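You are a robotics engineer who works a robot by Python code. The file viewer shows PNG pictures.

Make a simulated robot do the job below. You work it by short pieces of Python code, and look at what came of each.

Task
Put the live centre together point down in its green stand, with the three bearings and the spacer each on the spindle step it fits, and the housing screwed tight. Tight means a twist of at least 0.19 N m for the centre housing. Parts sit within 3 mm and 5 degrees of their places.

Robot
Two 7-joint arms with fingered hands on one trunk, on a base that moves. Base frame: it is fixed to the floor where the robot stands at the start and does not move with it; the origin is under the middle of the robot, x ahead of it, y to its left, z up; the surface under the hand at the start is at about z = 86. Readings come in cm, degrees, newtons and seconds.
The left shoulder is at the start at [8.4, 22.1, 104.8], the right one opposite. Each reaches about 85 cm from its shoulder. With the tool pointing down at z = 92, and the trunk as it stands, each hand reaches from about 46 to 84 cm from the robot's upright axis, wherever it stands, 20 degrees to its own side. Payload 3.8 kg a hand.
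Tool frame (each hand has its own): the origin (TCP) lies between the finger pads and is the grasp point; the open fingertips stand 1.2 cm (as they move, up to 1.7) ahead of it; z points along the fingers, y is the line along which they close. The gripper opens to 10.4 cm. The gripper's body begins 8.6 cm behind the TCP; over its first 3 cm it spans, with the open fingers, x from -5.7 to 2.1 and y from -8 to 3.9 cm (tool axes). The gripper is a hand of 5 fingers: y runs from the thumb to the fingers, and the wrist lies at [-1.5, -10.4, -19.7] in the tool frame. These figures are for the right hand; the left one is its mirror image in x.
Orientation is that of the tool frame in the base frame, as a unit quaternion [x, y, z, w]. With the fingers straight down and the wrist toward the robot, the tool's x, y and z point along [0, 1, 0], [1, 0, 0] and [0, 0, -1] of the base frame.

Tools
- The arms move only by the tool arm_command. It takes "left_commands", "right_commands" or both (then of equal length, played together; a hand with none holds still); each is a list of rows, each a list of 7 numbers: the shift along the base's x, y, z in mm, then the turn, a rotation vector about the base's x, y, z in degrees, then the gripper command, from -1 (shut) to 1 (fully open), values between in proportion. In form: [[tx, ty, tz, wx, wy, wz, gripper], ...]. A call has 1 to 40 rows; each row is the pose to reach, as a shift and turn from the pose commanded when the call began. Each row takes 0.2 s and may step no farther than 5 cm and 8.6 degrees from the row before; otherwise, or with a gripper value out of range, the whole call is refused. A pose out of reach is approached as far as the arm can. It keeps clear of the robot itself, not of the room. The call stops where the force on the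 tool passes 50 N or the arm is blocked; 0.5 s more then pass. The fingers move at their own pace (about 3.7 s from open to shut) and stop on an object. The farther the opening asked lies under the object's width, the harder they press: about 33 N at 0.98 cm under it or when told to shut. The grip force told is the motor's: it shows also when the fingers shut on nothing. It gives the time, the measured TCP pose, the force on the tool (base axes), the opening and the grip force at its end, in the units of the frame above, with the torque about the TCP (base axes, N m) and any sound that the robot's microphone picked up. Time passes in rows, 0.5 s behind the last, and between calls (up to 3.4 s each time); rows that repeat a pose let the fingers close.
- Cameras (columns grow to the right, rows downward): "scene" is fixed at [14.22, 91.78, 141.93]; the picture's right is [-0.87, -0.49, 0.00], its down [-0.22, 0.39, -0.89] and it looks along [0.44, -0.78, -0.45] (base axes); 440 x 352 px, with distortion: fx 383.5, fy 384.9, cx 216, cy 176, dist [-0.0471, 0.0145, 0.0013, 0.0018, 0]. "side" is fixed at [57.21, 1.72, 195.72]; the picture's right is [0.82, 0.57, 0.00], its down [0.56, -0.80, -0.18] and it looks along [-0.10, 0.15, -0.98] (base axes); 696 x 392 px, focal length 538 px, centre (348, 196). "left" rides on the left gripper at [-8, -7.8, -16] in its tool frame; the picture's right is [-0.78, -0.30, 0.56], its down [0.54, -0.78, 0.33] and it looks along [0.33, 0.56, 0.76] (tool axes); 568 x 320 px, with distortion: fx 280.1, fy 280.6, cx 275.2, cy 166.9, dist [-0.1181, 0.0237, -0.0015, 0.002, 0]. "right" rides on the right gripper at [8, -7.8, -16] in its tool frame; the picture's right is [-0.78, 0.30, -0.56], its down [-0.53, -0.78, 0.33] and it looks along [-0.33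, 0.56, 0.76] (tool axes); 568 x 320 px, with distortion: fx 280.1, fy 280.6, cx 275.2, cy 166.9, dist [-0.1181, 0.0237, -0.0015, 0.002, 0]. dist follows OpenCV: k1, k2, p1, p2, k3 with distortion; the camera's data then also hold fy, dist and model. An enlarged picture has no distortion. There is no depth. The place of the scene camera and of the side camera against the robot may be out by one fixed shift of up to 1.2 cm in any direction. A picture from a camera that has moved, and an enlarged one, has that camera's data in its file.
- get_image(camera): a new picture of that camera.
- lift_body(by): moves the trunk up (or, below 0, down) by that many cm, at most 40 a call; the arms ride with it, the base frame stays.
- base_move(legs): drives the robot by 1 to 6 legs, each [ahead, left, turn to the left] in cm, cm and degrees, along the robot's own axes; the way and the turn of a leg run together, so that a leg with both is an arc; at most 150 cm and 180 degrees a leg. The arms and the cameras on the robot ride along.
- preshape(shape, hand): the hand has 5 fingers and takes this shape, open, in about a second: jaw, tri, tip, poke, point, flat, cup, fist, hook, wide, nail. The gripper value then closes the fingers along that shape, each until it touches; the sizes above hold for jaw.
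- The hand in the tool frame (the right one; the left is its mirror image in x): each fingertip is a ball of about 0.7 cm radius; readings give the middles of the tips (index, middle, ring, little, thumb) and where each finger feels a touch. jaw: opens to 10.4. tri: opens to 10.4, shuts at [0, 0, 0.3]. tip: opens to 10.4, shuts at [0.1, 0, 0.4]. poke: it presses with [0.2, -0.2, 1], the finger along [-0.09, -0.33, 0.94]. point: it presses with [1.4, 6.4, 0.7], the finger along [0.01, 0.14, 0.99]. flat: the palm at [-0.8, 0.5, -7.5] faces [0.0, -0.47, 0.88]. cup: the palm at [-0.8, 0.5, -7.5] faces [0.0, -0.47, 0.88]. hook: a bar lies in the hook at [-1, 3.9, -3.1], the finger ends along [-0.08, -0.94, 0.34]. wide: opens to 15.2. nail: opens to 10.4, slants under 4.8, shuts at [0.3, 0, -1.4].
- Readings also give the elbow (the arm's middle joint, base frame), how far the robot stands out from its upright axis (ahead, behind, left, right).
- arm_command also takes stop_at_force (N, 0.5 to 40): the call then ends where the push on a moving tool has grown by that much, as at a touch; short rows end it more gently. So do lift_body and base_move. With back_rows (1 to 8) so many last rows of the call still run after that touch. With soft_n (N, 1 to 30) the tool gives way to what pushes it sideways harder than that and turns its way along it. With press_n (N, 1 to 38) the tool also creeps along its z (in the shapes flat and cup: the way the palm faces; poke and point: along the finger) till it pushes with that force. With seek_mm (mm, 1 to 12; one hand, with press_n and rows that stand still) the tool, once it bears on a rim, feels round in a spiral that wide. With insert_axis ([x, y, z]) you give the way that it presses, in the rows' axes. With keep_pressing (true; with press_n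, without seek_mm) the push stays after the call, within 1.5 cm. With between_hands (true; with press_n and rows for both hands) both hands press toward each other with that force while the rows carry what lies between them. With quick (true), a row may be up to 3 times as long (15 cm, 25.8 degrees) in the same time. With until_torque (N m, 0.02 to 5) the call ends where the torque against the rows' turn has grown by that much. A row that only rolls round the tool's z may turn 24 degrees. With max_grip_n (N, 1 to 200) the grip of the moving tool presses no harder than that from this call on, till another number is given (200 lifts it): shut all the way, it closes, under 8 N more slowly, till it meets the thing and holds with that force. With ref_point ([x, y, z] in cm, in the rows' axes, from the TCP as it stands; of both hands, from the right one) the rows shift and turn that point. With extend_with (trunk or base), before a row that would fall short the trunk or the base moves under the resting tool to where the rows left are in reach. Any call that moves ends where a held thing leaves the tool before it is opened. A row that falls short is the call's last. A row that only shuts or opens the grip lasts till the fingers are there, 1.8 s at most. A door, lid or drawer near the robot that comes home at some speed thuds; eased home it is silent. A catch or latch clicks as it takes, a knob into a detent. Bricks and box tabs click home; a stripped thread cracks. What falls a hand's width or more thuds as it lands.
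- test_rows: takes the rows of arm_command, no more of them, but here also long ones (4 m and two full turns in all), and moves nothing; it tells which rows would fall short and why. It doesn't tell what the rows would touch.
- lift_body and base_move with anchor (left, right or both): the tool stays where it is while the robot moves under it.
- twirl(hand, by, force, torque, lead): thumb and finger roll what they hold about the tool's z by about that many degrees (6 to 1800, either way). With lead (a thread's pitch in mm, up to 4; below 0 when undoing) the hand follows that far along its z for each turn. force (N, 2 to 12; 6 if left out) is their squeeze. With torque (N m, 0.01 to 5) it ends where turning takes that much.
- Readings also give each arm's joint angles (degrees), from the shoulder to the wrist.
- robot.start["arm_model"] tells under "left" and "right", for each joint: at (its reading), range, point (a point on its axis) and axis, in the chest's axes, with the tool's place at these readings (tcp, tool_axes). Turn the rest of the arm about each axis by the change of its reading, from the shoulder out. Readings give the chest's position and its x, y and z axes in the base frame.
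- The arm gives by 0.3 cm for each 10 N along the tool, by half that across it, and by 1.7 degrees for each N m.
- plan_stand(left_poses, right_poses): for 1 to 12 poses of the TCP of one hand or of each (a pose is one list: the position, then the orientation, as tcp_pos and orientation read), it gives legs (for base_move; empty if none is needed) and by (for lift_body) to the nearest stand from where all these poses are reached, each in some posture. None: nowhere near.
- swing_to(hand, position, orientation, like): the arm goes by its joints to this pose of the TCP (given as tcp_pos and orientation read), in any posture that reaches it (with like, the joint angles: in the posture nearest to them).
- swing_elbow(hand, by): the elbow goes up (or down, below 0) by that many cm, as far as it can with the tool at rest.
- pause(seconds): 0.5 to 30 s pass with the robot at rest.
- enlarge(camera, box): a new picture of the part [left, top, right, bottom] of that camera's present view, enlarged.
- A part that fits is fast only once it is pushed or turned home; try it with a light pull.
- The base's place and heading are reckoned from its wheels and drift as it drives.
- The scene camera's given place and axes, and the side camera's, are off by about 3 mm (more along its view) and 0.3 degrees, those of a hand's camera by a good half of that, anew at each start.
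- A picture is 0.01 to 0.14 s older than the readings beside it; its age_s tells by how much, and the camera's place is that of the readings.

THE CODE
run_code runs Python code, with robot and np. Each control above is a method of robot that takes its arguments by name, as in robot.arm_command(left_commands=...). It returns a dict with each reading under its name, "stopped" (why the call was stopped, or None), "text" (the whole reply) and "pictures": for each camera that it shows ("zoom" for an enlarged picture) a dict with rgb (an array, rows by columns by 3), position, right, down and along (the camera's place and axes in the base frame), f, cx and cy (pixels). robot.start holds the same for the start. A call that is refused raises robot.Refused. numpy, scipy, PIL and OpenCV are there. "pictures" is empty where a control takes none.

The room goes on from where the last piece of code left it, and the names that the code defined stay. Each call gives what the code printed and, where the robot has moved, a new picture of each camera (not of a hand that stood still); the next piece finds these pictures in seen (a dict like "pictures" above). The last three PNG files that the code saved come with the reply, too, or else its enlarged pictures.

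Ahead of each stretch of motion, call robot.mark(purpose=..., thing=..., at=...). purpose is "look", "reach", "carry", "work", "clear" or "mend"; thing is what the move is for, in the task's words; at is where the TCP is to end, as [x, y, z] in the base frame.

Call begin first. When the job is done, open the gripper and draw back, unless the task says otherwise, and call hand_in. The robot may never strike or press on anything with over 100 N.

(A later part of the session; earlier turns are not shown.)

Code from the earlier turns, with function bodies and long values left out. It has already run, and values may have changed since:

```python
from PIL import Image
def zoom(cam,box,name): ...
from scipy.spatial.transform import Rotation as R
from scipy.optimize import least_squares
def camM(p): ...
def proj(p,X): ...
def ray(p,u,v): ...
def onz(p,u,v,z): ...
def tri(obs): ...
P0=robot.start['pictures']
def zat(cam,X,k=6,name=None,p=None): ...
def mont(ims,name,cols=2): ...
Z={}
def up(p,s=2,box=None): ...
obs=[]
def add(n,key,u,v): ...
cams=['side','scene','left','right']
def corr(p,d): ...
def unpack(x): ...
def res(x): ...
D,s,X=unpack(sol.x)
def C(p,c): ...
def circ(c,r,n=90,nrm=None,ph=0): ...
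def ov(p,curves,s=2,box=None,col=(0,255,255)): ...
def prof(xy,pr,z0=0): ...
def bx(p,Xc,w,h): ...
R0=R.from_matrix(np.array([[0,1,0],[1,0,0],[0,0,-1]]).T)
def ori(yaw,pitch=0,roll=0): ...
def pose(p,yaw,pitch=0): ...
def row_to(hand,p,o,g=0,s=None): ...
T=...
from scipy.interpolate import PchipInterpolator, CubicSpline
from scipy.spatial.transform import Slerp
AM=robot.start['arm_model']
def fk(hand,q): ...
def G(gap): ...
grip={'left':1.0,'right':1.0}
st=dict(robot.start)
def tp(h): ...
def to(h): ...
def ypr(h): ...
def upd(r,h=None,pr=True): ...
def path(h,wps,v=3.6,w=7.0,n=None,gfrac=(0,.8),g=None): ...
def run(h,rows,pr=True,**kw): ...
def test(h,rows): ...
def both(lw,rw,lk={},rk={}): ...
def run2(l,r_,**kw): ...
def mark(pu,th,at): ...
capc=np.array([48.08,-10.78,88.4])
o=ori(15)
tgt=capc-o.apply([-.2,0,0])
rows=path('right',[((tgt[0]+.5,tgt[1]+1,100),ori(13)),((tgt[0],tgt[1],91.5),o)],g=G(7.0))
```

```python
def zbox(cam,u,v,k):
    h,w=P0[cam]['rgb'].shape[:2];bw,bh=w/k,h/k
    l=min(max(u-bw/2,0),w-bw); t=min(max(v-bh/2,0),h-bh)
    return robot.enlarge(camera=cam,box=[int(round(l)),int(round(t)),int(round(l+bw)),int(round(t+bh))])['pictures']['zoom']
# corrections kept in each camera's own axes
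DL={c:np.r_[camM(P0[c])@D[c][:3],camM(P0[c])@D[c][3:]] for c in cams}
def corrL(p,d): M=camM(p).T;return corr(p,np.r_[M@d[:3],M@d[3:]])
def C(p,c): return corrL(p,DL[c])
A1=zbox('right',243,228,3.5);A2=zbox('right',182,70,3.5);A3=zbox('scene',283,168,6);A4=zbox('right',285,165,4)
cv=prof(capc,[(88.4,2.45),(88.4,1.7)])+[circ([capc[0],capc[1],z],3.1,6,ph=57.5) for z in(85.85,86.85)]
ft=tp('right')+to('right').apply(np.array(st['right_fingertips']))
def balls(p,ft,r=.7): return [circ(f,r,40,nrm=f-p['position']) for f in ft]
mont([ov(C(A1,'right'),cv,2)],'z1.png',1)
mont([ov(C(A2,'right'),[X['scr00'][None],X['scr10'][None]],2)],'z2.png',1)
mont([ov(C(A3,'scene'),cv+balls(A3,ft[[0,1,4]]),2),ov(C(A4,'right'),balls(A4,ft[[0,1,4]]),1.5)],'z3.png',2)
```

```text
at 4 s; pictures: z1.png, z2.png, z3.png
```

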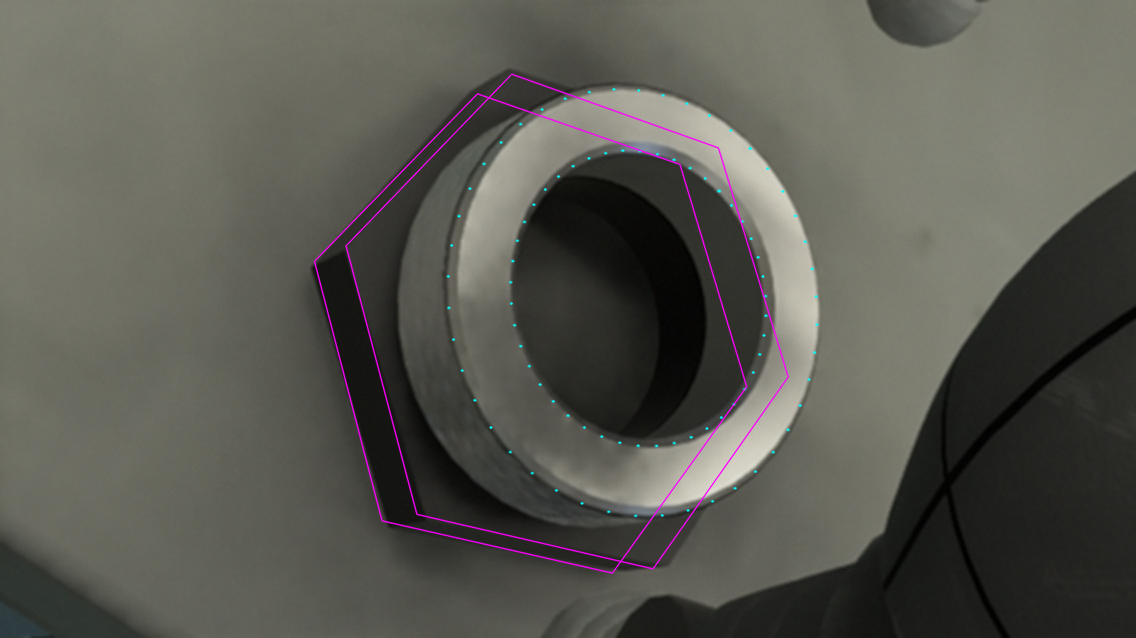

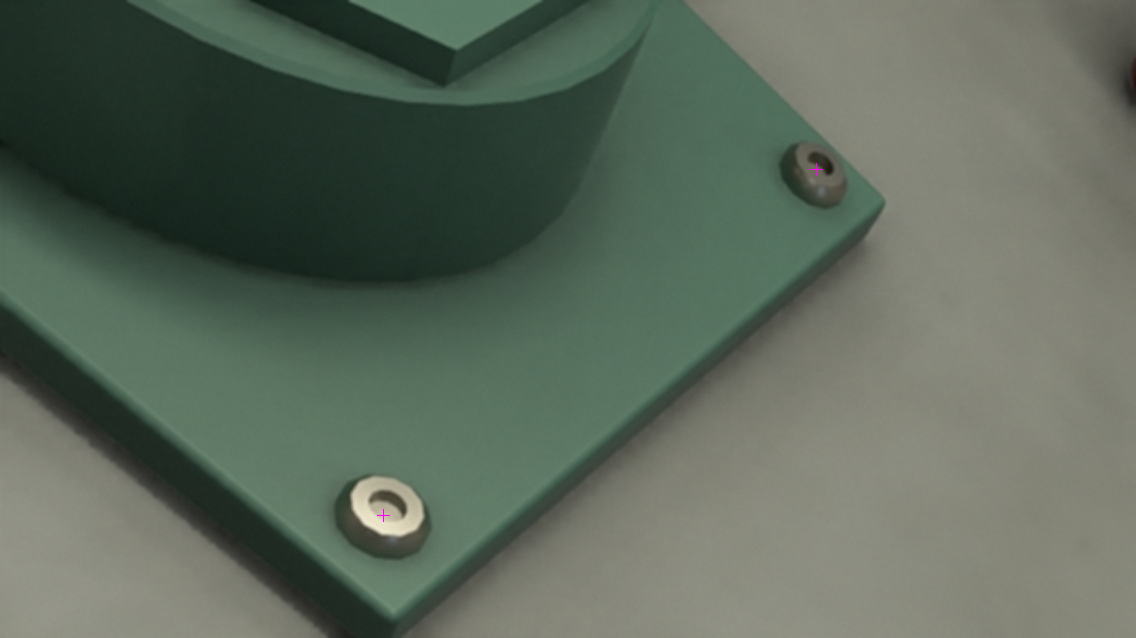

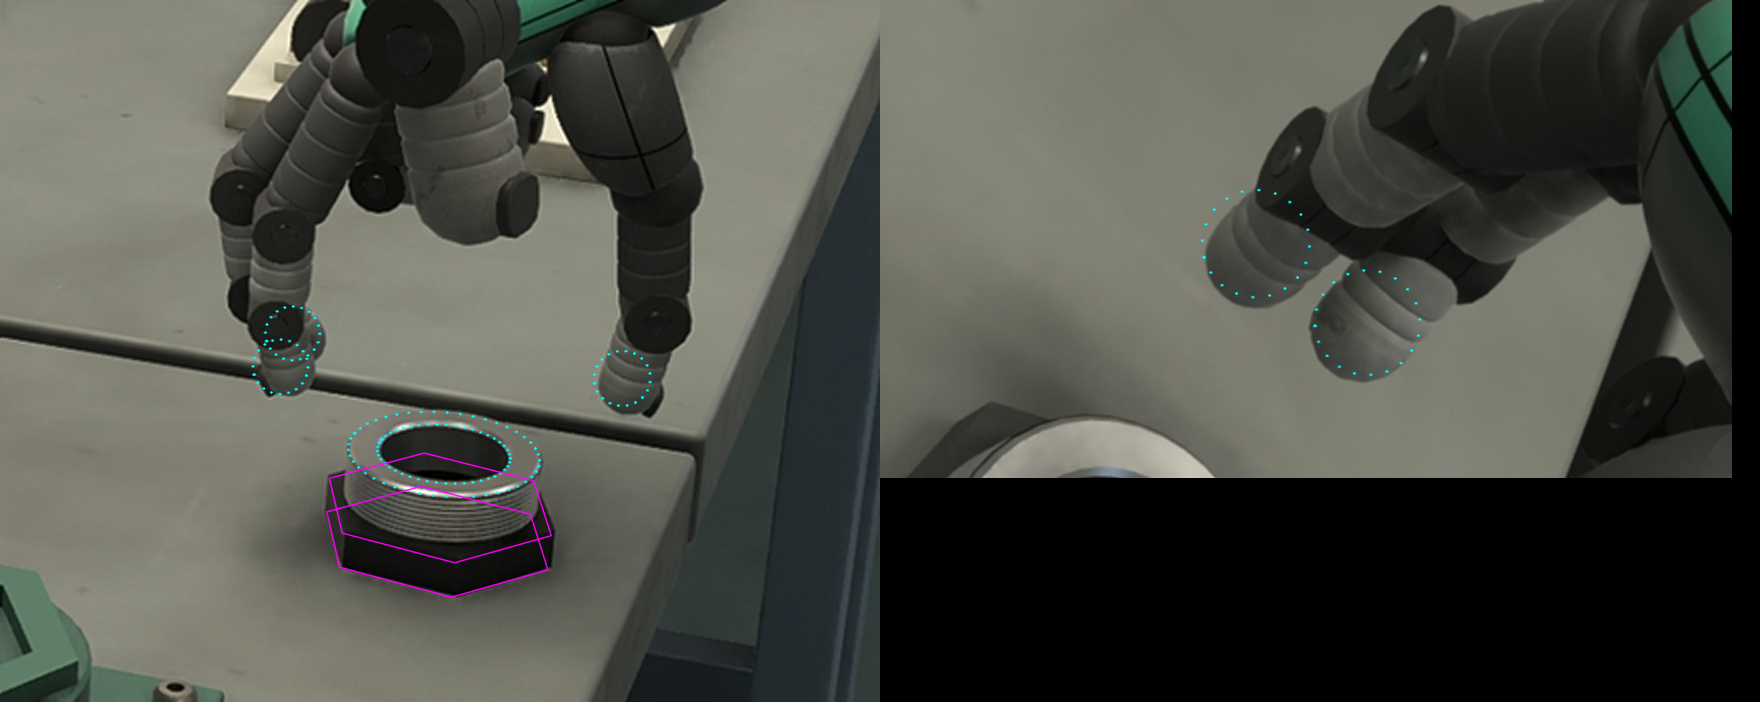

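```python
def h2(u,v,s=2): return (u+.5)/s-.5,(v+.5)/s-.5
obs=[o_ for o_ in obs if o_[0]!='cap']
obs+=[('scr00','right',A2,*h2(387,506)),('scr10','right',A2,*h2(820,164)),('cap','right',A1,*h2(642,299)),('cap','scene',Z['cap','scene'],218.5,171),('cap','side',Z['cap','side'],344,186.5)]
def bundle(pr=True):
    global X,DL
    names=sorted({o[0] for o in obs})
    X0=np.array([X[n] if n in X else tri([(o[2],o[3],o[4]) for o in obs if o[0]==n])[0] for n in names])
    def un(x):
        Dl={c:x[6*i:6*i+6].copy() for i,c in enumerate(cams)}
        for c in('side','scene'): Dl[c][:3]+=camM(P0[c])@x[24:27]
        return Dl,dict(zip(names,x[27:].reshape(-1,3)))
    sig=np.r_[[.2,.2,.3,.2,.2,.2]*2,[.11,.11,.17,.12,.12,.12]*2,[.6]*3]
    def res(x):
        Dl,Xx=un(x);r=list(x[:27]/sig)
        for n,c,p,u,v in obs: r+=list((proj(corrL(p,Dl[c]),Xx[n])[0]-[u,v])/1.0)
        return np.array(r)
    sol=least_squares(res,np.r_[np.zeros(27),X0.ravel()],loss='soft_l1',f_scale=2);DL,X=un(sol.x)
    if pr:
        print(DL,sol.x[24:27],np.sqrt(np.mean(sol.fun[27:]**2)),np.abs(sol.fun[27:]).max())
        print({n:X[n].round(2).tolist() for n in names if not n.startswith('hex')}, np.mean([X['hex%d'%i] for i in range(6)],0))
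bundle()
tgt=np.r_[X['cap'][:2],X['cap'][2]-.38]; print(tgt)
assert np.linalg.norm(tgt-[48.1,-10.8,88.1])<.25
mark('reach','live centre cap',tgt)
r=run('right',path('right',[(tgt,ori(15))],n=4,g=G(6.2)),pr=False);print(r['stopped'],tp('right'))
r=run('right',[[0]*6+[G(3.9)]]*2,max_grip_n=18)
```

```text
{'side': array([ 0.207,  0.948, -0.017,  0.009,  0.043, -0.167]), 'scene': array([-0.35 , -0.137,  1.129,  0.034,  0.062,  0.071]), 'left': array([ 0.029, -0.053, -0.14 ,  0.045,  0.046,  0.028]), 'right': array([-0.104, -0.046, -0.011,  0.013, -0.022, -0.091])} [ 0.702 -0.619 -0.256] 0.732874678871585 4.46475112279586
{'cap': [47.98, -10.76, 88.55], 'htop': [66.12, 38.85, 101.08], 'red': [83.92, 36.61, 87.1], 'scr00': [50.05, 1.97, 87.36], 'scr01': [48.58, 13.87, 87.24], 'scr10': [59.96, 3.19, 87.38], 'scr11': [58.51, 15.09, 87.21], 'small': [51.41, 30.7, 87.07], 'spacer': [72.76, 8.3, 87.79], 'sptop': [72.37, 16.79, 97.75], 'yel': [70.3, 51.08, 86.91]} [54.261  8.51  91.109]
[ 47.977 -10.758  88.174]
None [ 48.   -10.6   88.29]
clock: 6.5
right_tcp_pos: [48.03, -10.6, 88.3]
right_orientation: [0.608, 0.794, 0.004, -0.001]
right_wrist_force: [-0.3, 0.4, 0.3]
right_mean force: [0.11, 0.1, -0.03]
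right_ft_torque: [0.04, -0.02, -0.02]
right_finger_gap: 4.22
right_gripper_force: 14.0
right_shape: tri
right_fingertips: [[0.95, 2.95, 0.43], [-0.9, 2.88, 0.37], [-2.46, -0.5, -6.15], [-3.62, -0.65, -6.78], [-0.06, -2.76, 0.28]]
right_touch: [[0.75, 2.32, 0.4], [-0.69, 2.45, 0.39], -, -, [0.01, -2.29, 0.31]]
right_joint angles: [102.4, 58.3, -81.2, 131.9, -118.6, 76.2, -119.1]
right_elbow: [26.16, -45.48, 104.65]
right joints allow a turn about the tool's z of: [320.0, -30.0]
robot x, y, heading: [-0.3, -0.18, -0.0]
chest position: [4.5, 0.03, 105.93]
right ypr [15.113 -0.294  0.37 ]
at 6 s; pictures: scene, right, side
```

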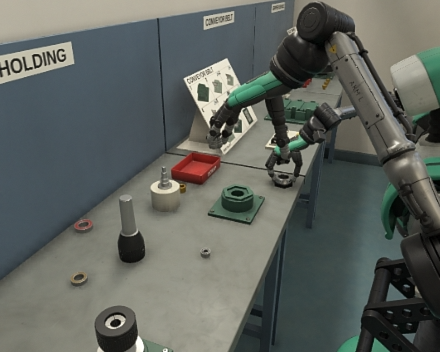

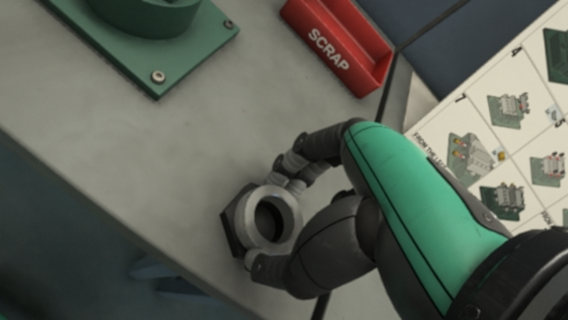

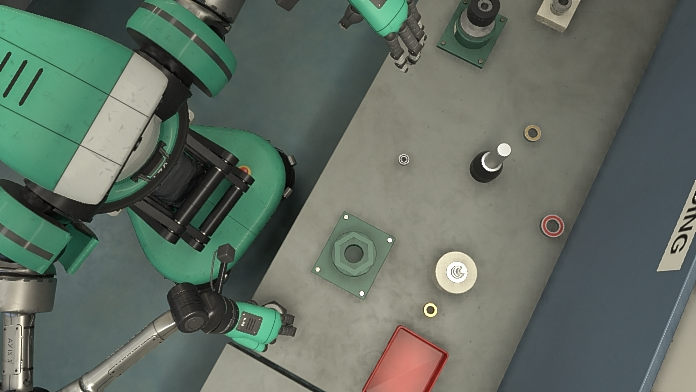

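```python
r=robot.get_image(camera='right');print(r.keys(),r['text'])
from scipy.ndimage import map_coordinates, gaussian_filter
def edgefit(views,model,x0,sig=None,rng=(8,5,3,2),thr=3.0,pr=True):
    """model(x,k)-> list of (points Nx3, polarity) for view k. polarity +1: brighter to the left-hand normal, 0 any"""
    x=np.array(x0,float);x0=x.copy()
    ims=[gaussian_filter(p['rgb'].astype(float),(.8,.8,0)) for p in views]
    for Rg in rng:
        tg=[]
        for k,p in enumerate(views):
            Hh,W=p['rgb'].shape[:2]
            for j,(pts,pol) in enumerate(model(x,k)):
                uv=proj(p,pts);t=np.gradient(uv,axis=0);t/=np.linalg.norm(t,axis=1)[:,None];n=np.c_[-t[:,1],t[:,0]]
                s=np.arange(-Rg-.5,Rg+.51,.25);Sx=uv[:,None]+s[None,:,None]*n[:,None]
                v=np.stack([map_coordinates(ims[k][...,c],[Sx[...,1],Sx[...,0]],order=3,mode='nearest',prefilter=False) for c in range(3)],-1)
                g=np.gradient(v,.25,axis=1);m=np.sqrt((g**2).mean(-1)) if pol==0 else pol*g.mean(-1)
                i=m.argmax(1);ok=(m.max(1)>thr)&(i>0)&(i<len(s)-1)&(uv[:,0]>3)&(uv[:,0]<W-3)&(uv[:,1]>3)&(uv[:,1]<Hh-3)
                tg.append((k,j,ok,(uv+s[i][:,None]*n)[ok],n[ok]))
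        def res(y):
            Ms=[model(y,k) for k in range(len(views))]
            r=[((proj(views[k],Ms[k][j][0])[ok]-e)*n).sum(1) for k,j,ok,e,n in tg]
            r=np.concatenate(r);r=np.sign(r)*np.sqrt(np.log1p((r/.8)**2))*.8
            return np.r_[r,(y-x0)/np.array(sig)] if sig is not None else r
        sol=least_squares(res,x);x=sol.x
    if pr: print('fit',x,'n',[int(t[2].sum()) for t in tg],'med',np.median(np.abs(sol.fun)).round(2))
    return x
def arc(r,z,a0=0,a1=360,n=60):
    t=np.radians(np.linspace(a0,a1,n));return np.c_[r*np.cos(t),r*np.sin(t),z+0*t]
def hexe(r,z,i,n=22,a=.1,b=.9):
    A=np.array([r*np.cos(i*np.pi/3),r*np.sin(i*np.pi/3),z]);B=np.array([r*np.cos((i+1)*np.pi/3),r*np.sin((i+1)*np.pi/3),z])
    return A+np.linspace(a,b,n)[:,None]*(B-A)
def place(x,L,yaw=0): return x[:3]+(R.from_rotvec([x[3],x[4],0],degrees=True)*R.from_euler('z',yaw,degrees=True)).apply(L)
A1=C(zbox('right',262,218,3.2),'right');A3=C(zbox('scene',283,175,6),'scene')
def capdraw(x): return [place(x,L,x[5]) for L in [circ([0,0,0],2.4),circ([0,0,0],1.72),circ([0,0,-1.5],3.12,6),circ([0,0,-2.5],3.12,6)]]
x=np.r_[X['cap'],0,0,58.5]
mont([ov(A1,capdraw(x),2)],'z1.png',1);mont([ov(A3,capdraw(x),4,bx(A3,X['cap'],220,170))],'z2.png',1)
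```

```text
dict_keys(['stopped', 'text', 'taken', 'pictures']) taken
at 6 s; pictures: z1.png, z2.png
```

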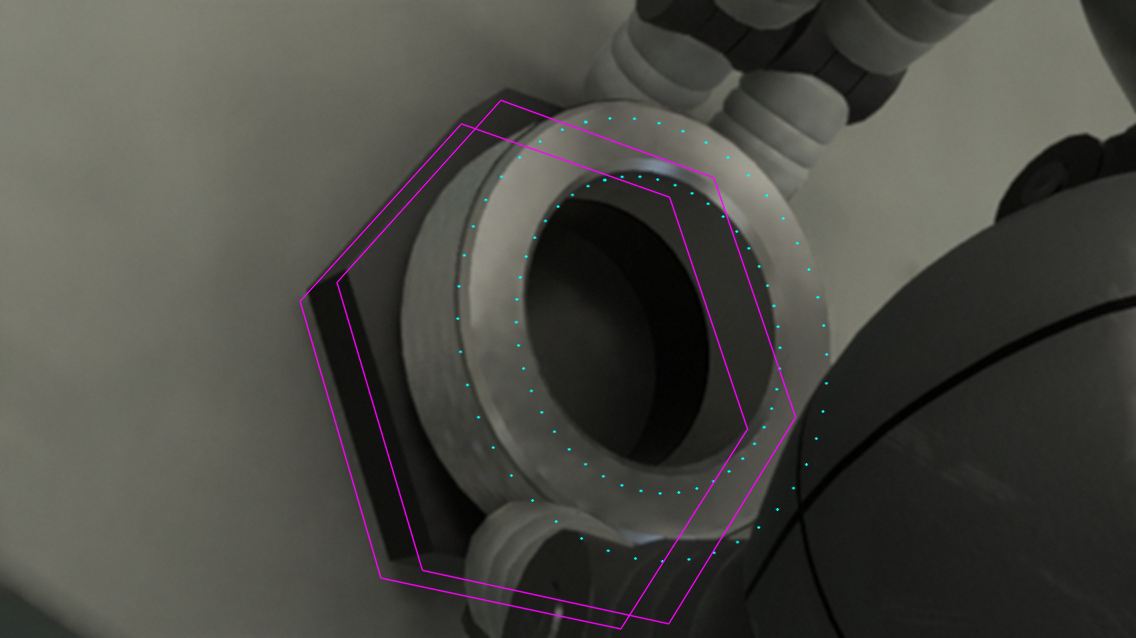

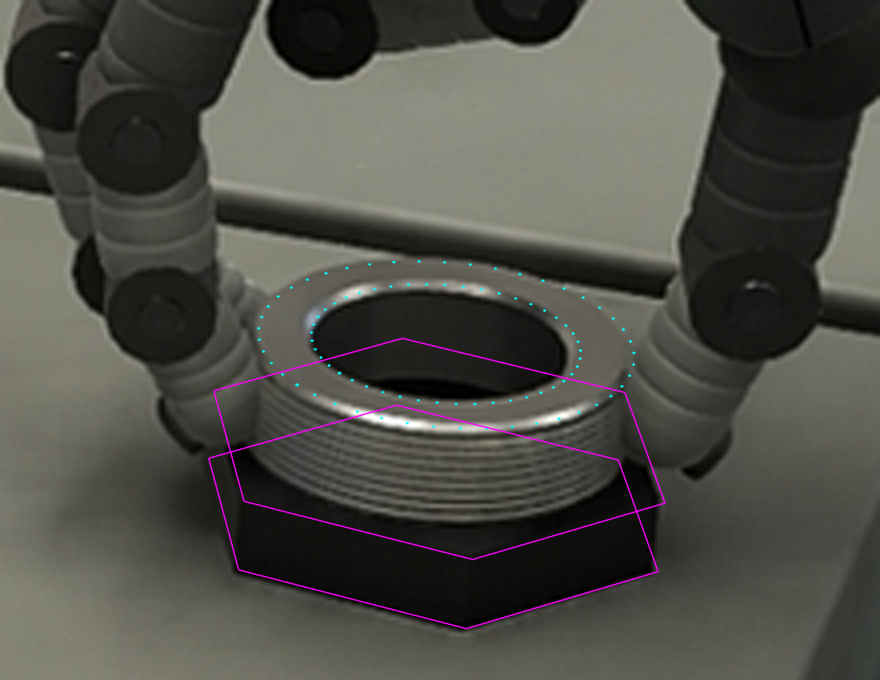

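```python
CAMT={h:(R.from_quat(robot.start[h+'_orientation']).inv().apply(P0[h]['position']-robot.start[h+'_tcp_pos']), camM(P0[h])@R.from_quat(robot.start[h+'_orientation']).as_matrix()) for h in('left','right')}
def refresh(h):
    p=robot.get_image(camera=h)['pictures'][h]
    Rm=R.from_matrix(camM(p).T@CAMT[h][1]);t=p['position']-Rm.apply(CAMT[h][0])
    d=t-tp(h);st[h+'_tcp_pos']=list(t);st[h+'_orientation']=list(Rm.as_quat());print(h,'now',t,ypr(h),'moved',d)
refresh('right')
SC=np.mean([X['hex%d'%i] for i in range(6)],0)
tgt=np.array([54.14,8.61,94.0]);mark('carry','live centre cap',[54.14,8.61,92.8])
p=tp('right')
rows=path('right',[(p+[0,.1,3],ori(15.3)),(p+[2.5,7.5,7.3],ori(19)),(tgt+[-.3,-1,1.3],ori(23.5)),(tgt,ori(23.8))],v=2.6)
if test('right',rows): r=run('right',rows)
```

```text
right now [ 48.104 -10.636  88.299] [15.233 -0.262  0.261] moved [ 0.074 -0.036 -0.001]
12 every row is in reach
clock: 8.6
right_tcp_pos: [52.68, 4.08, 95.52]
right_orientation: [0.561, 0.828, -0.004, 0.0]
right_wrist_force: [-0.6, -0.3, 0.2]
right_ft_torque: [0.0, -0.02, -0.02]
right_finger_gap: 3.53
right_gripper_force: 0.0
right_shape: tri
right_fingertips: [[0.84, 2.68, 0.43], [-0.89, 2.69, 0.43], [-2.5, -0.65, -5.76], [-3.63, -0.69, -6.47], [0.0, -2.65, 0.37]]
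right_joint angles: [111.6, 26.0, -79.6, 105.7, -112.0, 81.9, -121.6]
right_elbow: [35.72, -32.51, 108.65]
right joints allow a turn about the tool's z of: [130.0, -40.0]
robot x, y, heading: [-0.3, -0.18, -0.0]
chest position: [4.66, 0.05, 105.86]
stopped in row 9 (right hand): the held thing left the tool; the commanded pose is now the measured one
right ypr [21.761  0.379 -0.257]
at 9 s; pictures: scene, right, side
```

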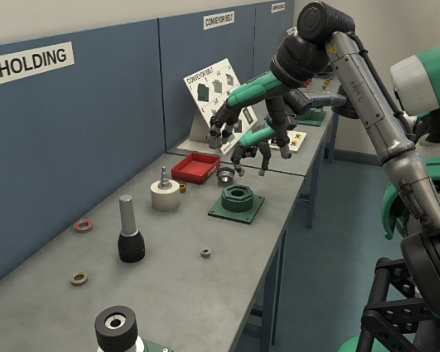

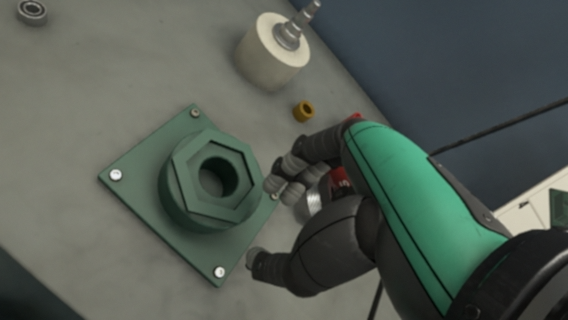

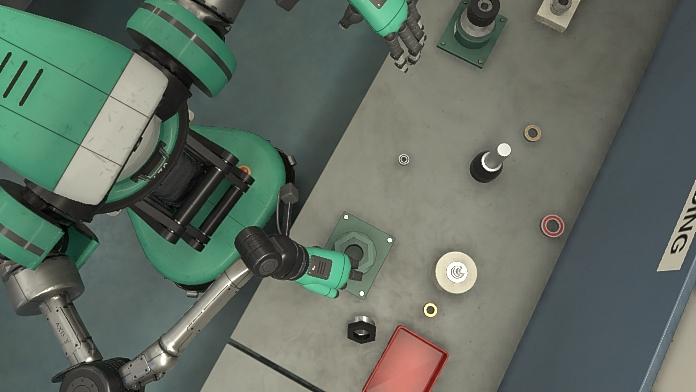

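```python
refresh('right')
cc=tp('right')+[.12,-.1,.25]
A1r=zbox('right',250,222,2.4);A1=C(A1r,'right');A3=C(zat('scene',cc-[0,0,2],6),'scene');A4=C(zat('side',cc-[0,0,2],6),'side')
def standdraw(): return [circ(SC,3.18,6,ph=7.15),circ(SC,4.32,6,ph=7.15)]
x=np.r_[cc,0,0,7.2]
mont([ov(A1,capdraw(x)+standdraw(),2.5),up(A1,2.5)],'z1.png',1);b=bx(A3,cc-[0,0,2],260,200);mont([ov(A3,capdraw(x)+standdraw(),4,b),up(A3,4,b)],'z2.png',1);mont([ov(A4,capdraw(x)+standdraw(),2)],'z3.png',1)
```

```text
right now [52.569  4.153 95.534] [21.742  0.253 -0.267] moved [-0.111  0.073  0.014]
at 10 s; pictures: z1.png, z2.png, z3.png
```

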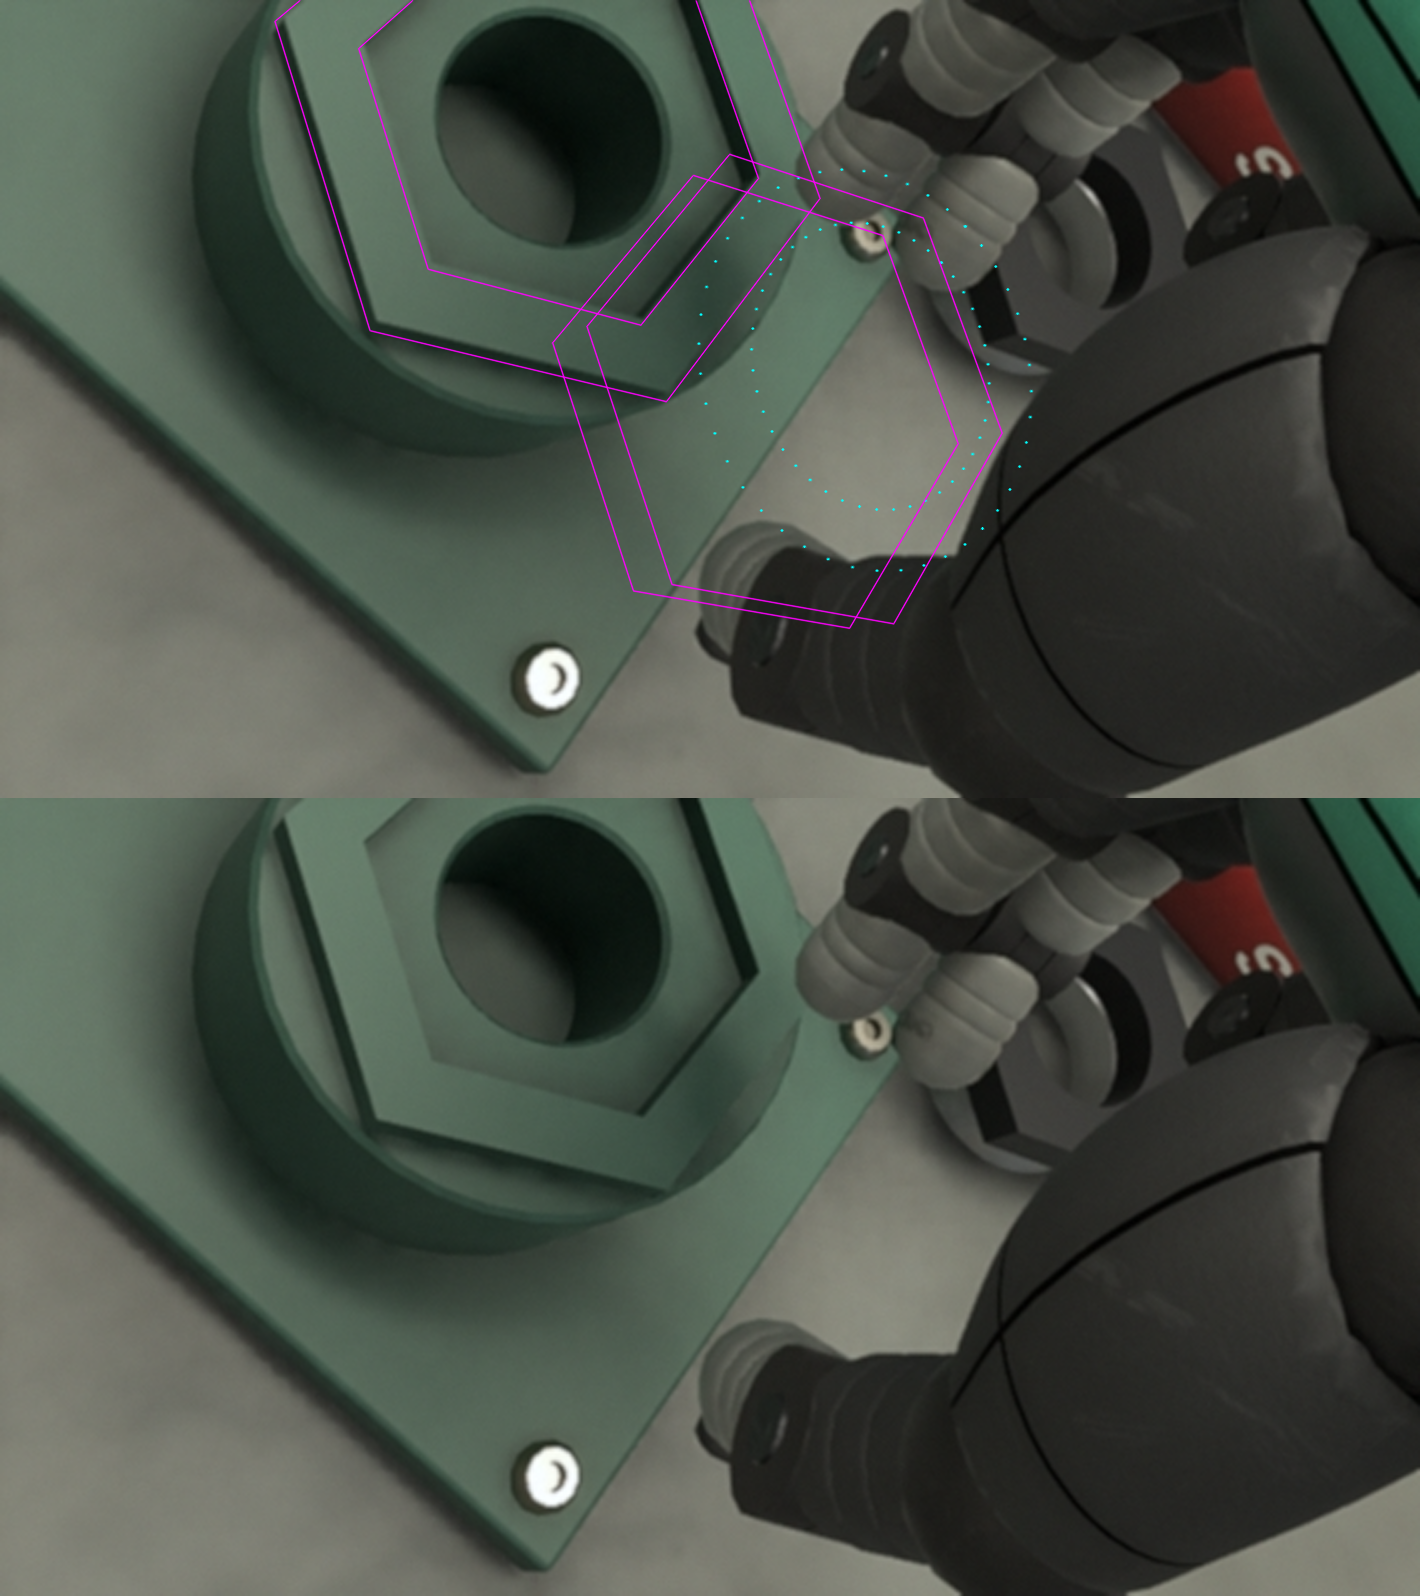

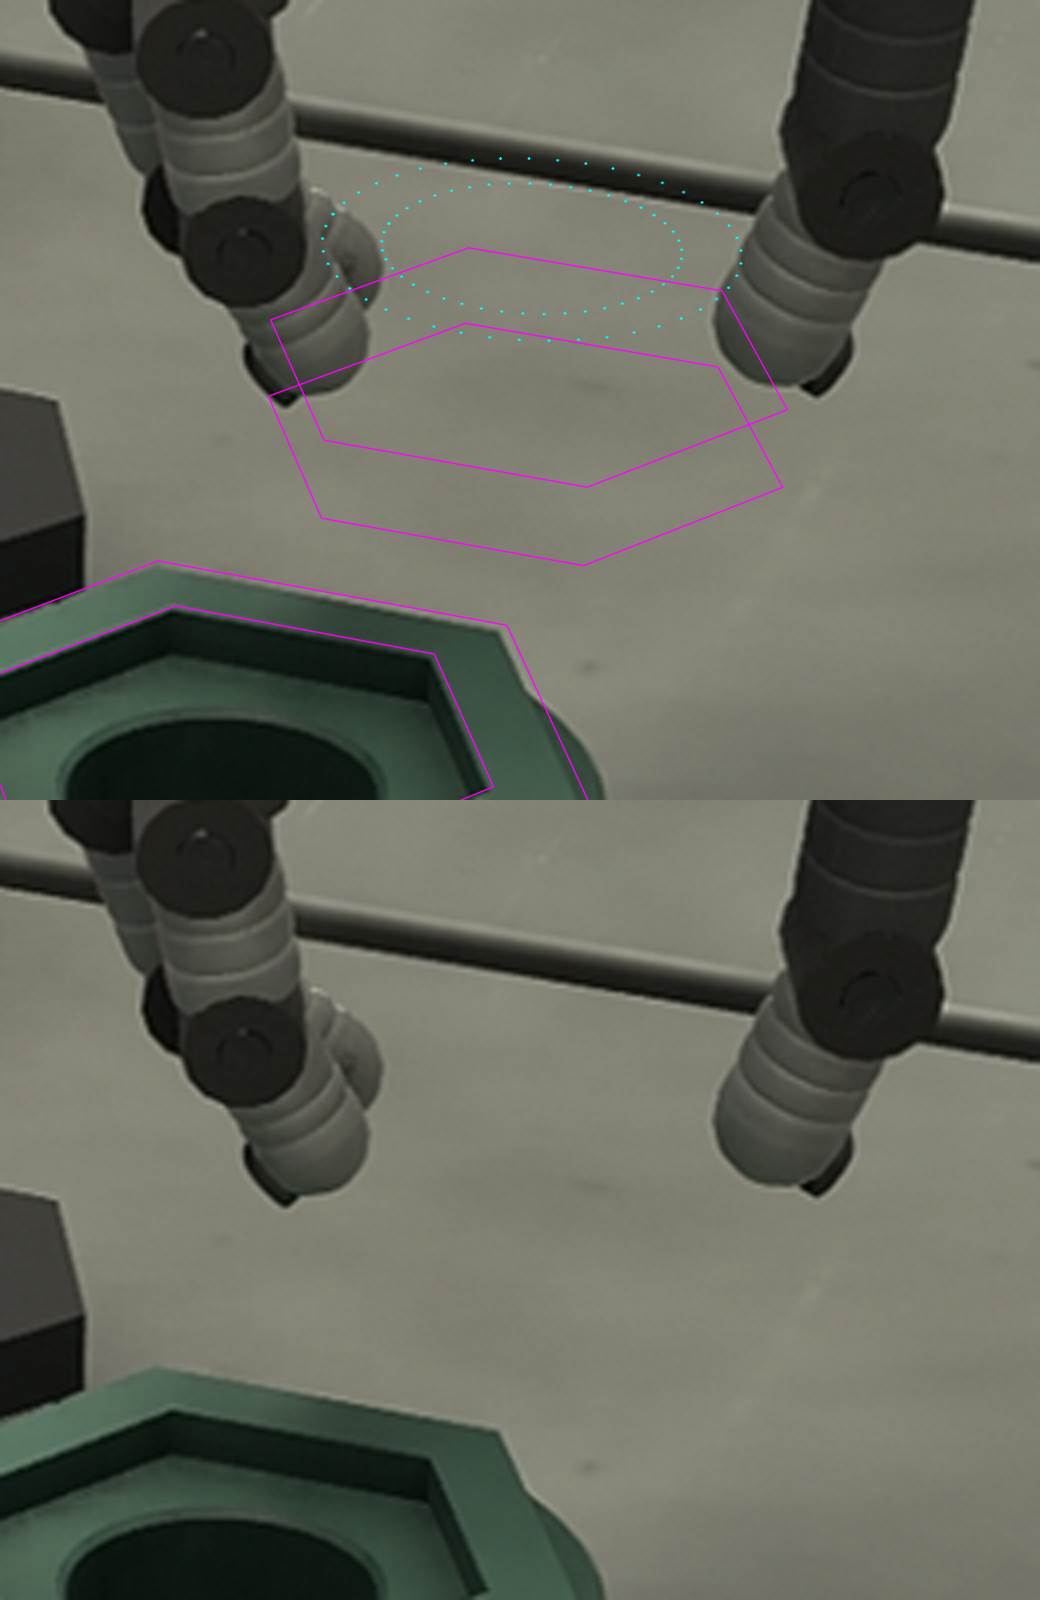

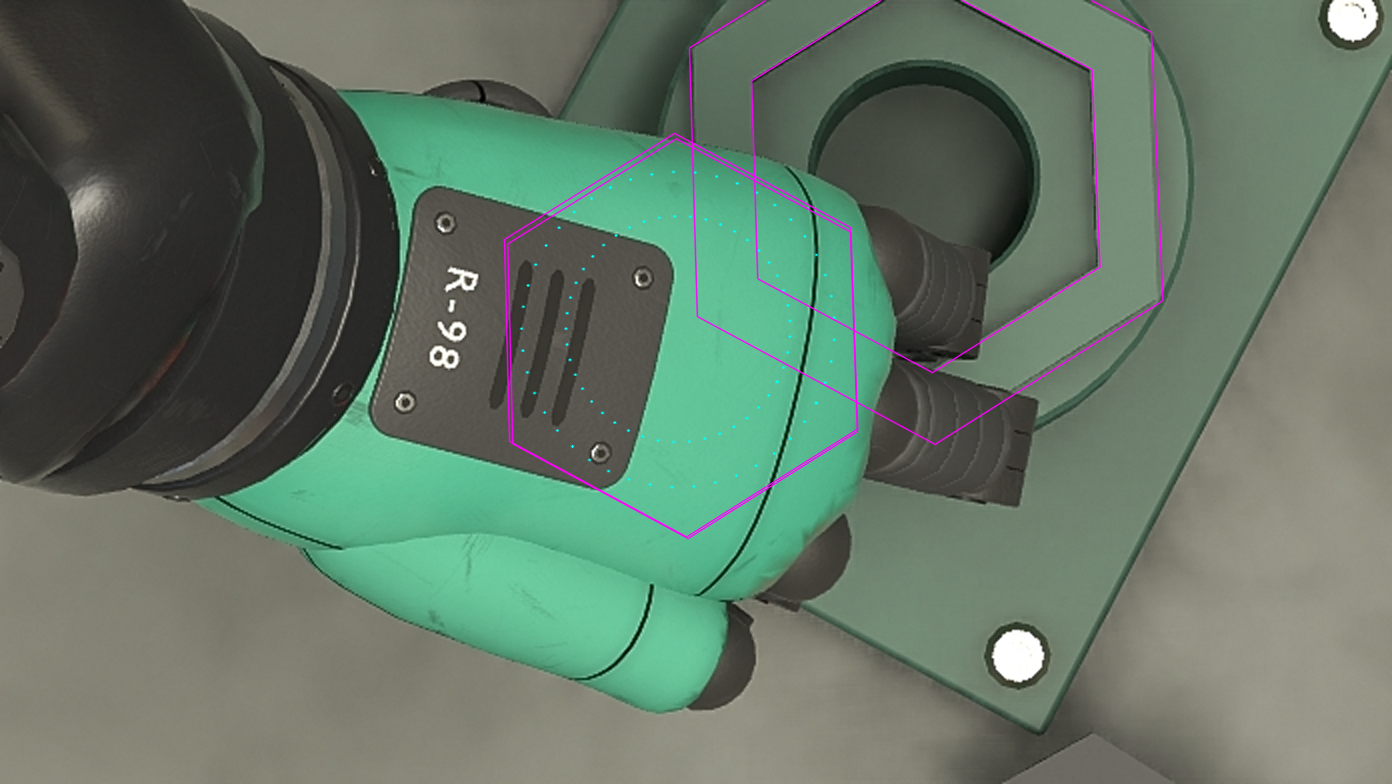

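```python
Ps={c:robot.get_image(camera=c)['pictures'][c] for c in cams}
g=np.array([62.5,-3,87.5])
B={c:zat(c,g,5,p=Ps[c]) for c in ['side','scene','left','right']}
mont([B[c] for c in B],'z1.png');mont([Ps['side'],Ps['scene']],'z2.png')
d=np.abs(Ps['side']['rgb'].astype(int)-P0['side']['rgb']).sum(-1).clip(0,255).astype(np.uint8);Image.fromarray(d).save('z3.png')
```

```text
at 10 s; pictures: z1.png, z2.png, z3.png
```

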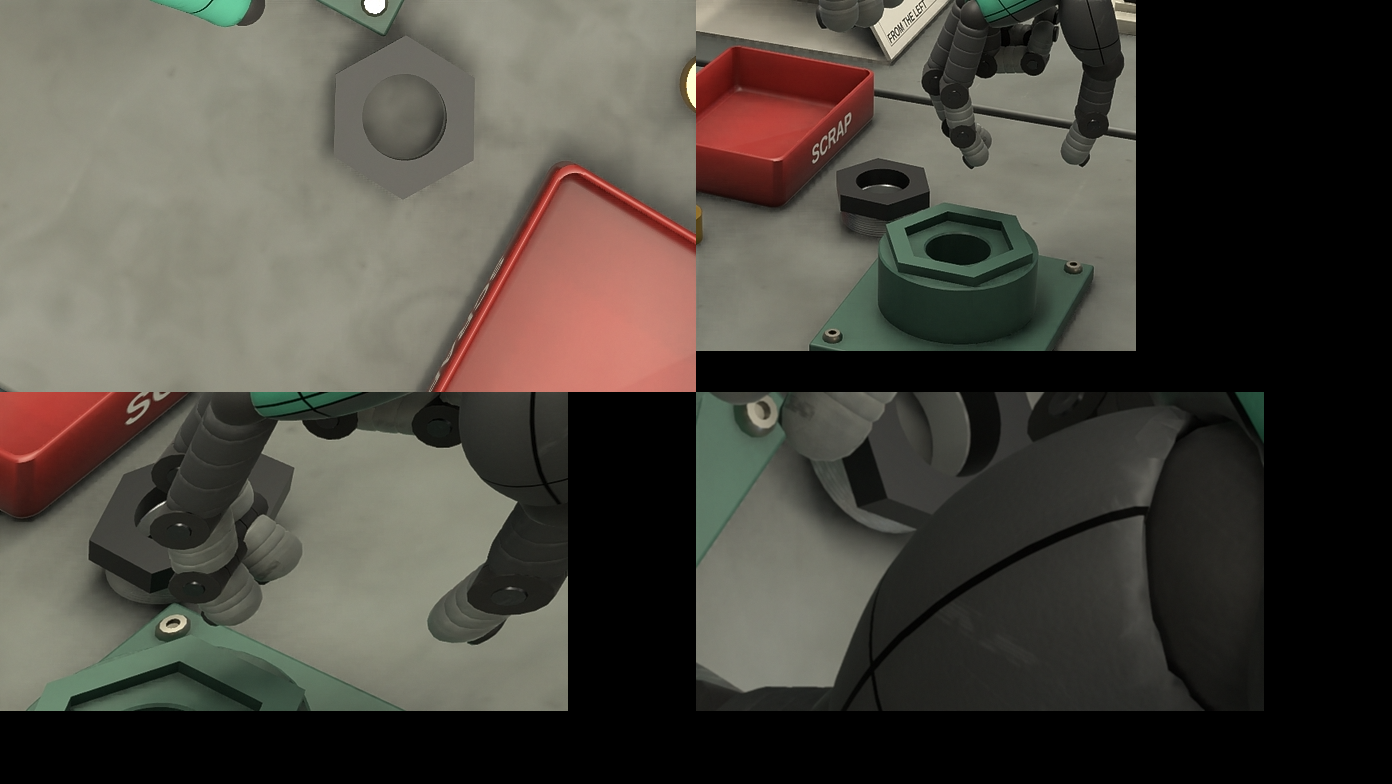

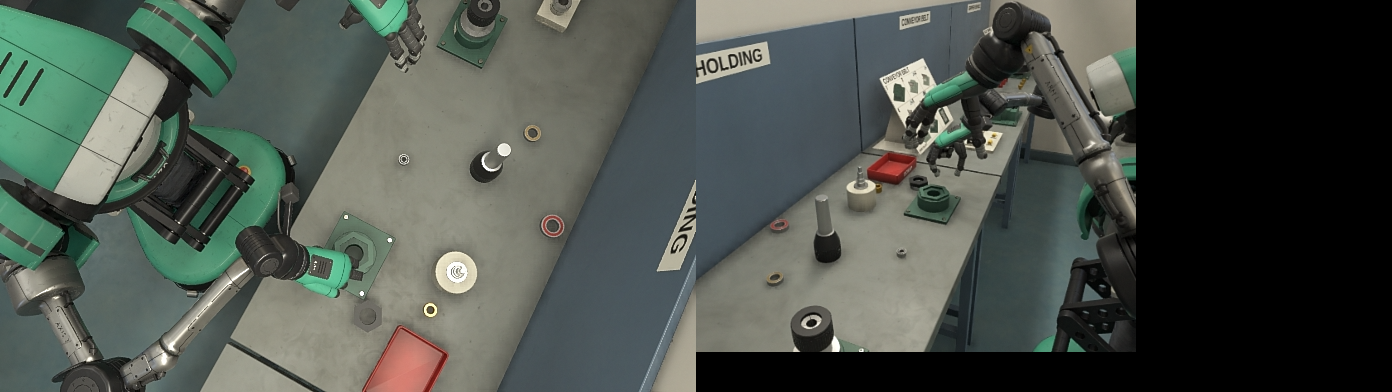

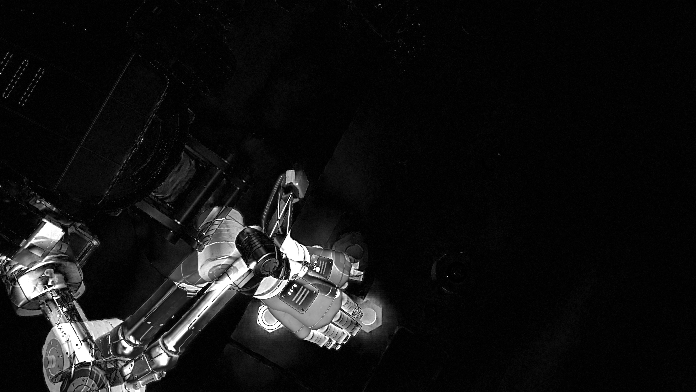

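```python
print(tri([(C(P0['side'],'side'),361,329),(C(P0['scene'],'scene'),226,174)]))
pts=dict(side=[(405,35.5),(475,77.5),(473.5,160),(402.5,199.5),(333.5,157),(335,75)],scene=[(u-696,v) for u,v in[(836.5,172),(878,157.5),(923,166),(929.5,190),(888,206),(840,197)]],left=[(89,542-392),(152,574-392),(294,466-392)])
for c in pts:
    for u,v in pts[c]:
        q=onz(C(B[c],c),u,v,88.55);a=np.degrees(np.arctan2(q[1]+.5,q[0]-62.9));obs.append(('ch%d'%(int(round((a-5)/60))%6),c,B[c],u,v))
# stand corners in the near hand view
for u,v in [(366,842-798),(432,1059-798),(642,1115-798),(760,972-798)]:
    u,v=h2(u,v,2.5);q=onz(C(A1r,'right'),u,v,91.1)-SC;obs.append(('hex%d'%(int(round(np.degrees(np.arctan2(q[1],q[0]))/60))%6),'right',A1r,u,v))
obs+=[('scr00','right',A1r,*h2(552,679,2.5)),('scr10','right',A1r,*h2(872,231,2.5))]
bundle()
SC=np.mean([X['hex%d'%i] for i in range(6)],0)
for k in('ch','hex'):
    H=np.array([X[k+'%d'%i] for i in range(6)]);hc=H.mean(0);print(hc,np.linalg.norm(H-hc,axis=1),np.degrees(np.arctan2((H-hc)[:,1],(H-hc)[:,0]))%60)
def chest(): return np.array(st['chest position']),np.array(st['chest axes']).T
def ik(h,p,o,q0=None,shift=(0,0,0),wq=.002):
    cp_,cR=chest();pl=cR.T@(np.array(p)-cp_-shift);Rl=cR.T@o.as_matrix()
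    rg=np.array(AM[h]['range']);q0=np.clip(np.array(st[h+'_joint angles'] if q0 is None else q0,float),rg[:,0]+1.1,rg[:,1]-1.1)
    def res(q):
        t,Rm,_=fk(h,q);m=np.minimum(q-rg[:,0],rg[:,1]-q)
        return np.r_[t-pl,R.from_matrix(Rm@Rl.T).as_rotvec()*30,wq*(q-q0),.01*np.maximum(0,15-m)]
    s_=least_squares(res,q0,bounds=(rg[:,0]+1,rg[:,1]-1));pts=fk(h,s_.x)[2]@cR.T+cp_+shift
    return s_.x,np.linalg.norm(s_.fun[:6]),pts
cp_,cR=chest();t,Rm,pp=fk('right',st['right_joint angles']);print(cp_+cR@t,tp('right'),pp@cR.T+cp_)
```

```text
(array([63.617, -2.472, 89.241]), [np.float64(0.02), np.float64(0.02)])
{'side': array([ 0.323,  0.975, -0.036,  0.042,  0.036, -0.157]), 'scene': array([-0.545, -0.251,  1.129, -0.051,  0.125,  0.125]), 'left': array([-0.051, -0.038, -0.088,  0.08 ,  0.024,  0.061]), 'right': array([-0.173, -0.06 ,  0.016,  0.07 , -0.009, -0.015])} [ 0.852 -0.577 -0.185] 0.7067214249995991 4.827145081151912
{'cap': [48.02, -10.7, 88.45], 'ch0': [66.54, 0.54, 88.47], 'ch1': [64.82, 3.15, 88.35], 'ch2': [61.69, 2.92, 88.44], 'ch3': [60.32, 0.1, 88.59], 'ch4': [62.07, -2.45, 88.56], 'ch5': [65.14, -2.25, 88.58], 'htop': [66.19, 38.93, 101.1], 'red': [83.98, 36.67, 87.13], 'scr00': [50.1, 2.05, 87.3], 'scr01': [48.65, 13.96, 87.21], 'scr10': [60.02, 3.26, 87.33], 'scr11': [58.57, 15.17, 87.2], 'small': [51.48, 30.79, 87.08], 'spacer': [72.83, 8.38, 87.78], 'sptop': [72.43, 16.86, 97.74], 'yel': [70.37, 51.15, 86.97]} [54.324  8.595 91.094]
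[63.43   0.334 88.5  ] [3.119 3.139 3.116 3.117 3.096 3.102] [3.847 3.746 3.998 4.35  3.94  3.462]
[54.324  8.595 91.094] [3.186 3.165 3.155 3.195 3.151 3.171] [6.714 7.151 7.498 6.68  7.07  7.419]
[52.651  4.132 95.432] [52.569  4.153 95.534] [[  8.486 -15.171 104.854]
 [  8.494 -22.071 104.852]
 [ 16.311 -25.907 105.74 ]
 [ 35.776 -32.251 108.49 ]
 [ 40.233 -22.619 110.968]
 [ 43.604  -0.991 115.242]
 [ 46.658   0.203 110.826]]
at 10 s; pictures: none, as the robot has not moved
```

```python
CH=np.mean([X['ch%d'%i] for i in range(6)],0)
print('tray corner',tri([(C(B['side'],'side'),562,165),(C(B['scene'],'scene'),781-696,159)]),onz(C(B['side'],'side'),552,172,89.2),onz(C(B['side'],'side'),440,388,89.2))
def hand_oris(az,el,aL,aR):
    # axis a: from right hand to left hand
    Q=R.from_euler('z',az,degrees=True)*R.from_euler('x',el,degrees=True);out=[]
    for sgn,al in((-1,aL),(1,aR)):
        z=np.array([0,sgn,0.]);y=np.array([np.cos(np.radians(al)),0,-np.sin(np.radians(al))]);out.append(Q*R.from_matrix(np.c_[np.cross(y,z),y,z]))
    return out
def track(h,p0,o0,p1,o1,q0,n=6):
    sl=Slerp([0,1],R.concatenate([o0,o1]));q=q0;Q=[];em=0
    for t in np.linspace(0,1,n+1)[1:]:
        q,e,pts=ik(h,p0+(p1-p0)*t,sl(t),q);Q.append(q);em=max(em,e)
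    return np.array(Q),em,pts
qR0=ik('right',CH+[0,0,8],ori(34))[0];print(qR0)
Hh=np.array([56,0,103.])
for az,el,aL,aR in [(0,0,0,90),(0,0,45,135),(0,0,90,0),(0,0,45,-45),(0,20,10,100),(0,30,0,90),(0,20,30,120),(20,20,10,100),(-20,20,10,100),(0,-20,100,10),(0,-30,90,0),(20,-20,100,10),(20,0,100,10),(-20,0,20,110)]:
    oL,oR=hand_oris(az,el,aL,aR)
    QL,eL,pL=track('left',tp('left'),to('left'),Hh,oL,st['left_joint angles']);QR,eR,pR=track('right',CH+[0,0,8],ori(34),Hh,oR,qR0)
    print((az,el,aL,aR),'rot',np.degrees((oL*ori(-10).inv()).magnitude()).round(),np.degrees((oR*ori(34).inv()).magnitude()).round(),'L',QL[-1].round(),round(eL,2),pL[3].round(),'R',QR[-1].round(),round(eR,2),pR[3].round())
```

```text
tray corner (array([69.377,  2.361, 89.478]), [np.float64(0.04), np.float64(0.04)]) [69.203  1.907 89.2  ] [70.214 -7.114 89.2  ]
[ 108.404   24.764  -75.636   81.653 -103.819   71.855 -156.339]
(0, 0, 0, 90) rot 90.0 141.0 L [-51. 125.  58. 118. 112.  18.  75.] 0.0 [ 26.  45. 111.] R [ 95.  43. -62.  94. -61.  71. -42.] 0.0 [ 31. -40. 102.]
(0, 0, 45, 135) rot 102.0 172.0 L [-36. 130.  52. 113. 150. -15.  86.] 0.0 [ 25.  43. 116.] R [ 121.   34. -104.   70.  -11.   84.  -37.] 0.0 [ 34. -36. 111.]
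(0, 0, 90, 0) rot 126.0 95.0 L [-51. 134.  72.  93. 150. -55. 120.] 0.0 [ 29.  41. 113.] R [  61.   50.  -46.  118. -111.   18.  -90.] 0.0 [ 24. -43.  92.]
(0, 0, 45, -45) rot 102.0 91.0 L [-36. 130.  52. 113. 150. -15.  86.] 0.0 [ 25.  43. 116.] R [  37.   18.  -16.  114.  -90.   32. -171.] 4.74 [ 22. -30.  80.]
(0, 20, 10, 100) rot 72.0 154.0 L [-22. 137.  38. 117. 131.   1.  74.] 0.0 [ 24.  41. 122.] R [ 83.  44. -58.  91. -44.  64. -52.] 0.0 [ 30. -40.  98.]
(0, 30, 0, 90) rot 61.0 153.0 L [-18. 140.  36. 116. 124.   0.  72.] 0.01 [ 24.  39. 123.] R [ 75.  46. -54.  96. -40.  53. -66.] 0.0 [ 28. -41.  95.]
(0, 20, 30, 120) rot 79.0 165.0 L [-25. 136.  47. 114. 118. -18. 105.] 0.0 [ 25.  41. 121.] R [ 96.  41. -75.  80. -24.  73. -50.] 0.0 [ 32. -39. 102.]
(20, 20, 10, 100) rot 79.0 144.0 L [-48. 127.  72. 128.  41. -43. 160.] 0.0 [ 27.  44. 113.] R [ 99.  33. -77.  65. -26.  87. -72.] 0.0 [ 35. -35. 103.]
(-20, 20, 10, 100) rot 70.0 165.0 L [-54. 129.  72. 101. 152. -29.  31.] 0.0 [ 28.  43. 111.] R [ 84.  55. -63. 111. -58.  38. -31.] 0.0 [ 27. -44.  99.]
(0, -20, 100, 10) rot 142.0 81.0 L [-65. 131.  82.  93. 163. -54. 113.] 1.74 [ 30.  42. 108.] R [  85.   53.  -58.  117. -108.   42.  -81.] 0.0 [ 27. -44. 100.]
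(0, -30, 90, 0) rot 143.0 68.0 L [-65. 126.  82. 102. 163. -41. 106.] 5.28 [ 28.  44. 108.] R [  88.   52.  -59.  116. -108.   45.  -93.] 0.0 [ 28. -43. 100.]
(20, -20, 100, 10) rot 152.0 74.0 L [-61. 123.  76. 111. 157. -26. 124.] 0.01 [ 26.  45. 108.] R [  84.   47.  -55.  101.  -72.   49. -123.] 0.0 [ 29. -42.  99.]
(20, 0, 100, 10) rot 145.0 92.0 L [-37. 132.  59. 106. 150. -38. 145.] 0.0 [ 27.  42. 117.] R [  70.   45.  -47.  100.  -58.   40. -132.] 0.0 [ 28. -41.  94.]
(-20, 0, 20, 110) rot 90.0 169.0 L [-65. 127.  80. 101. 163. -29.  34.] 0.96 [ 28.  44. 108.] R [ 95.  48. -64. 102. -63.  62. -10.] 0.0 [ 30. -42. 103.]
at 10 s; pictures: none, as the robot has not moved
```

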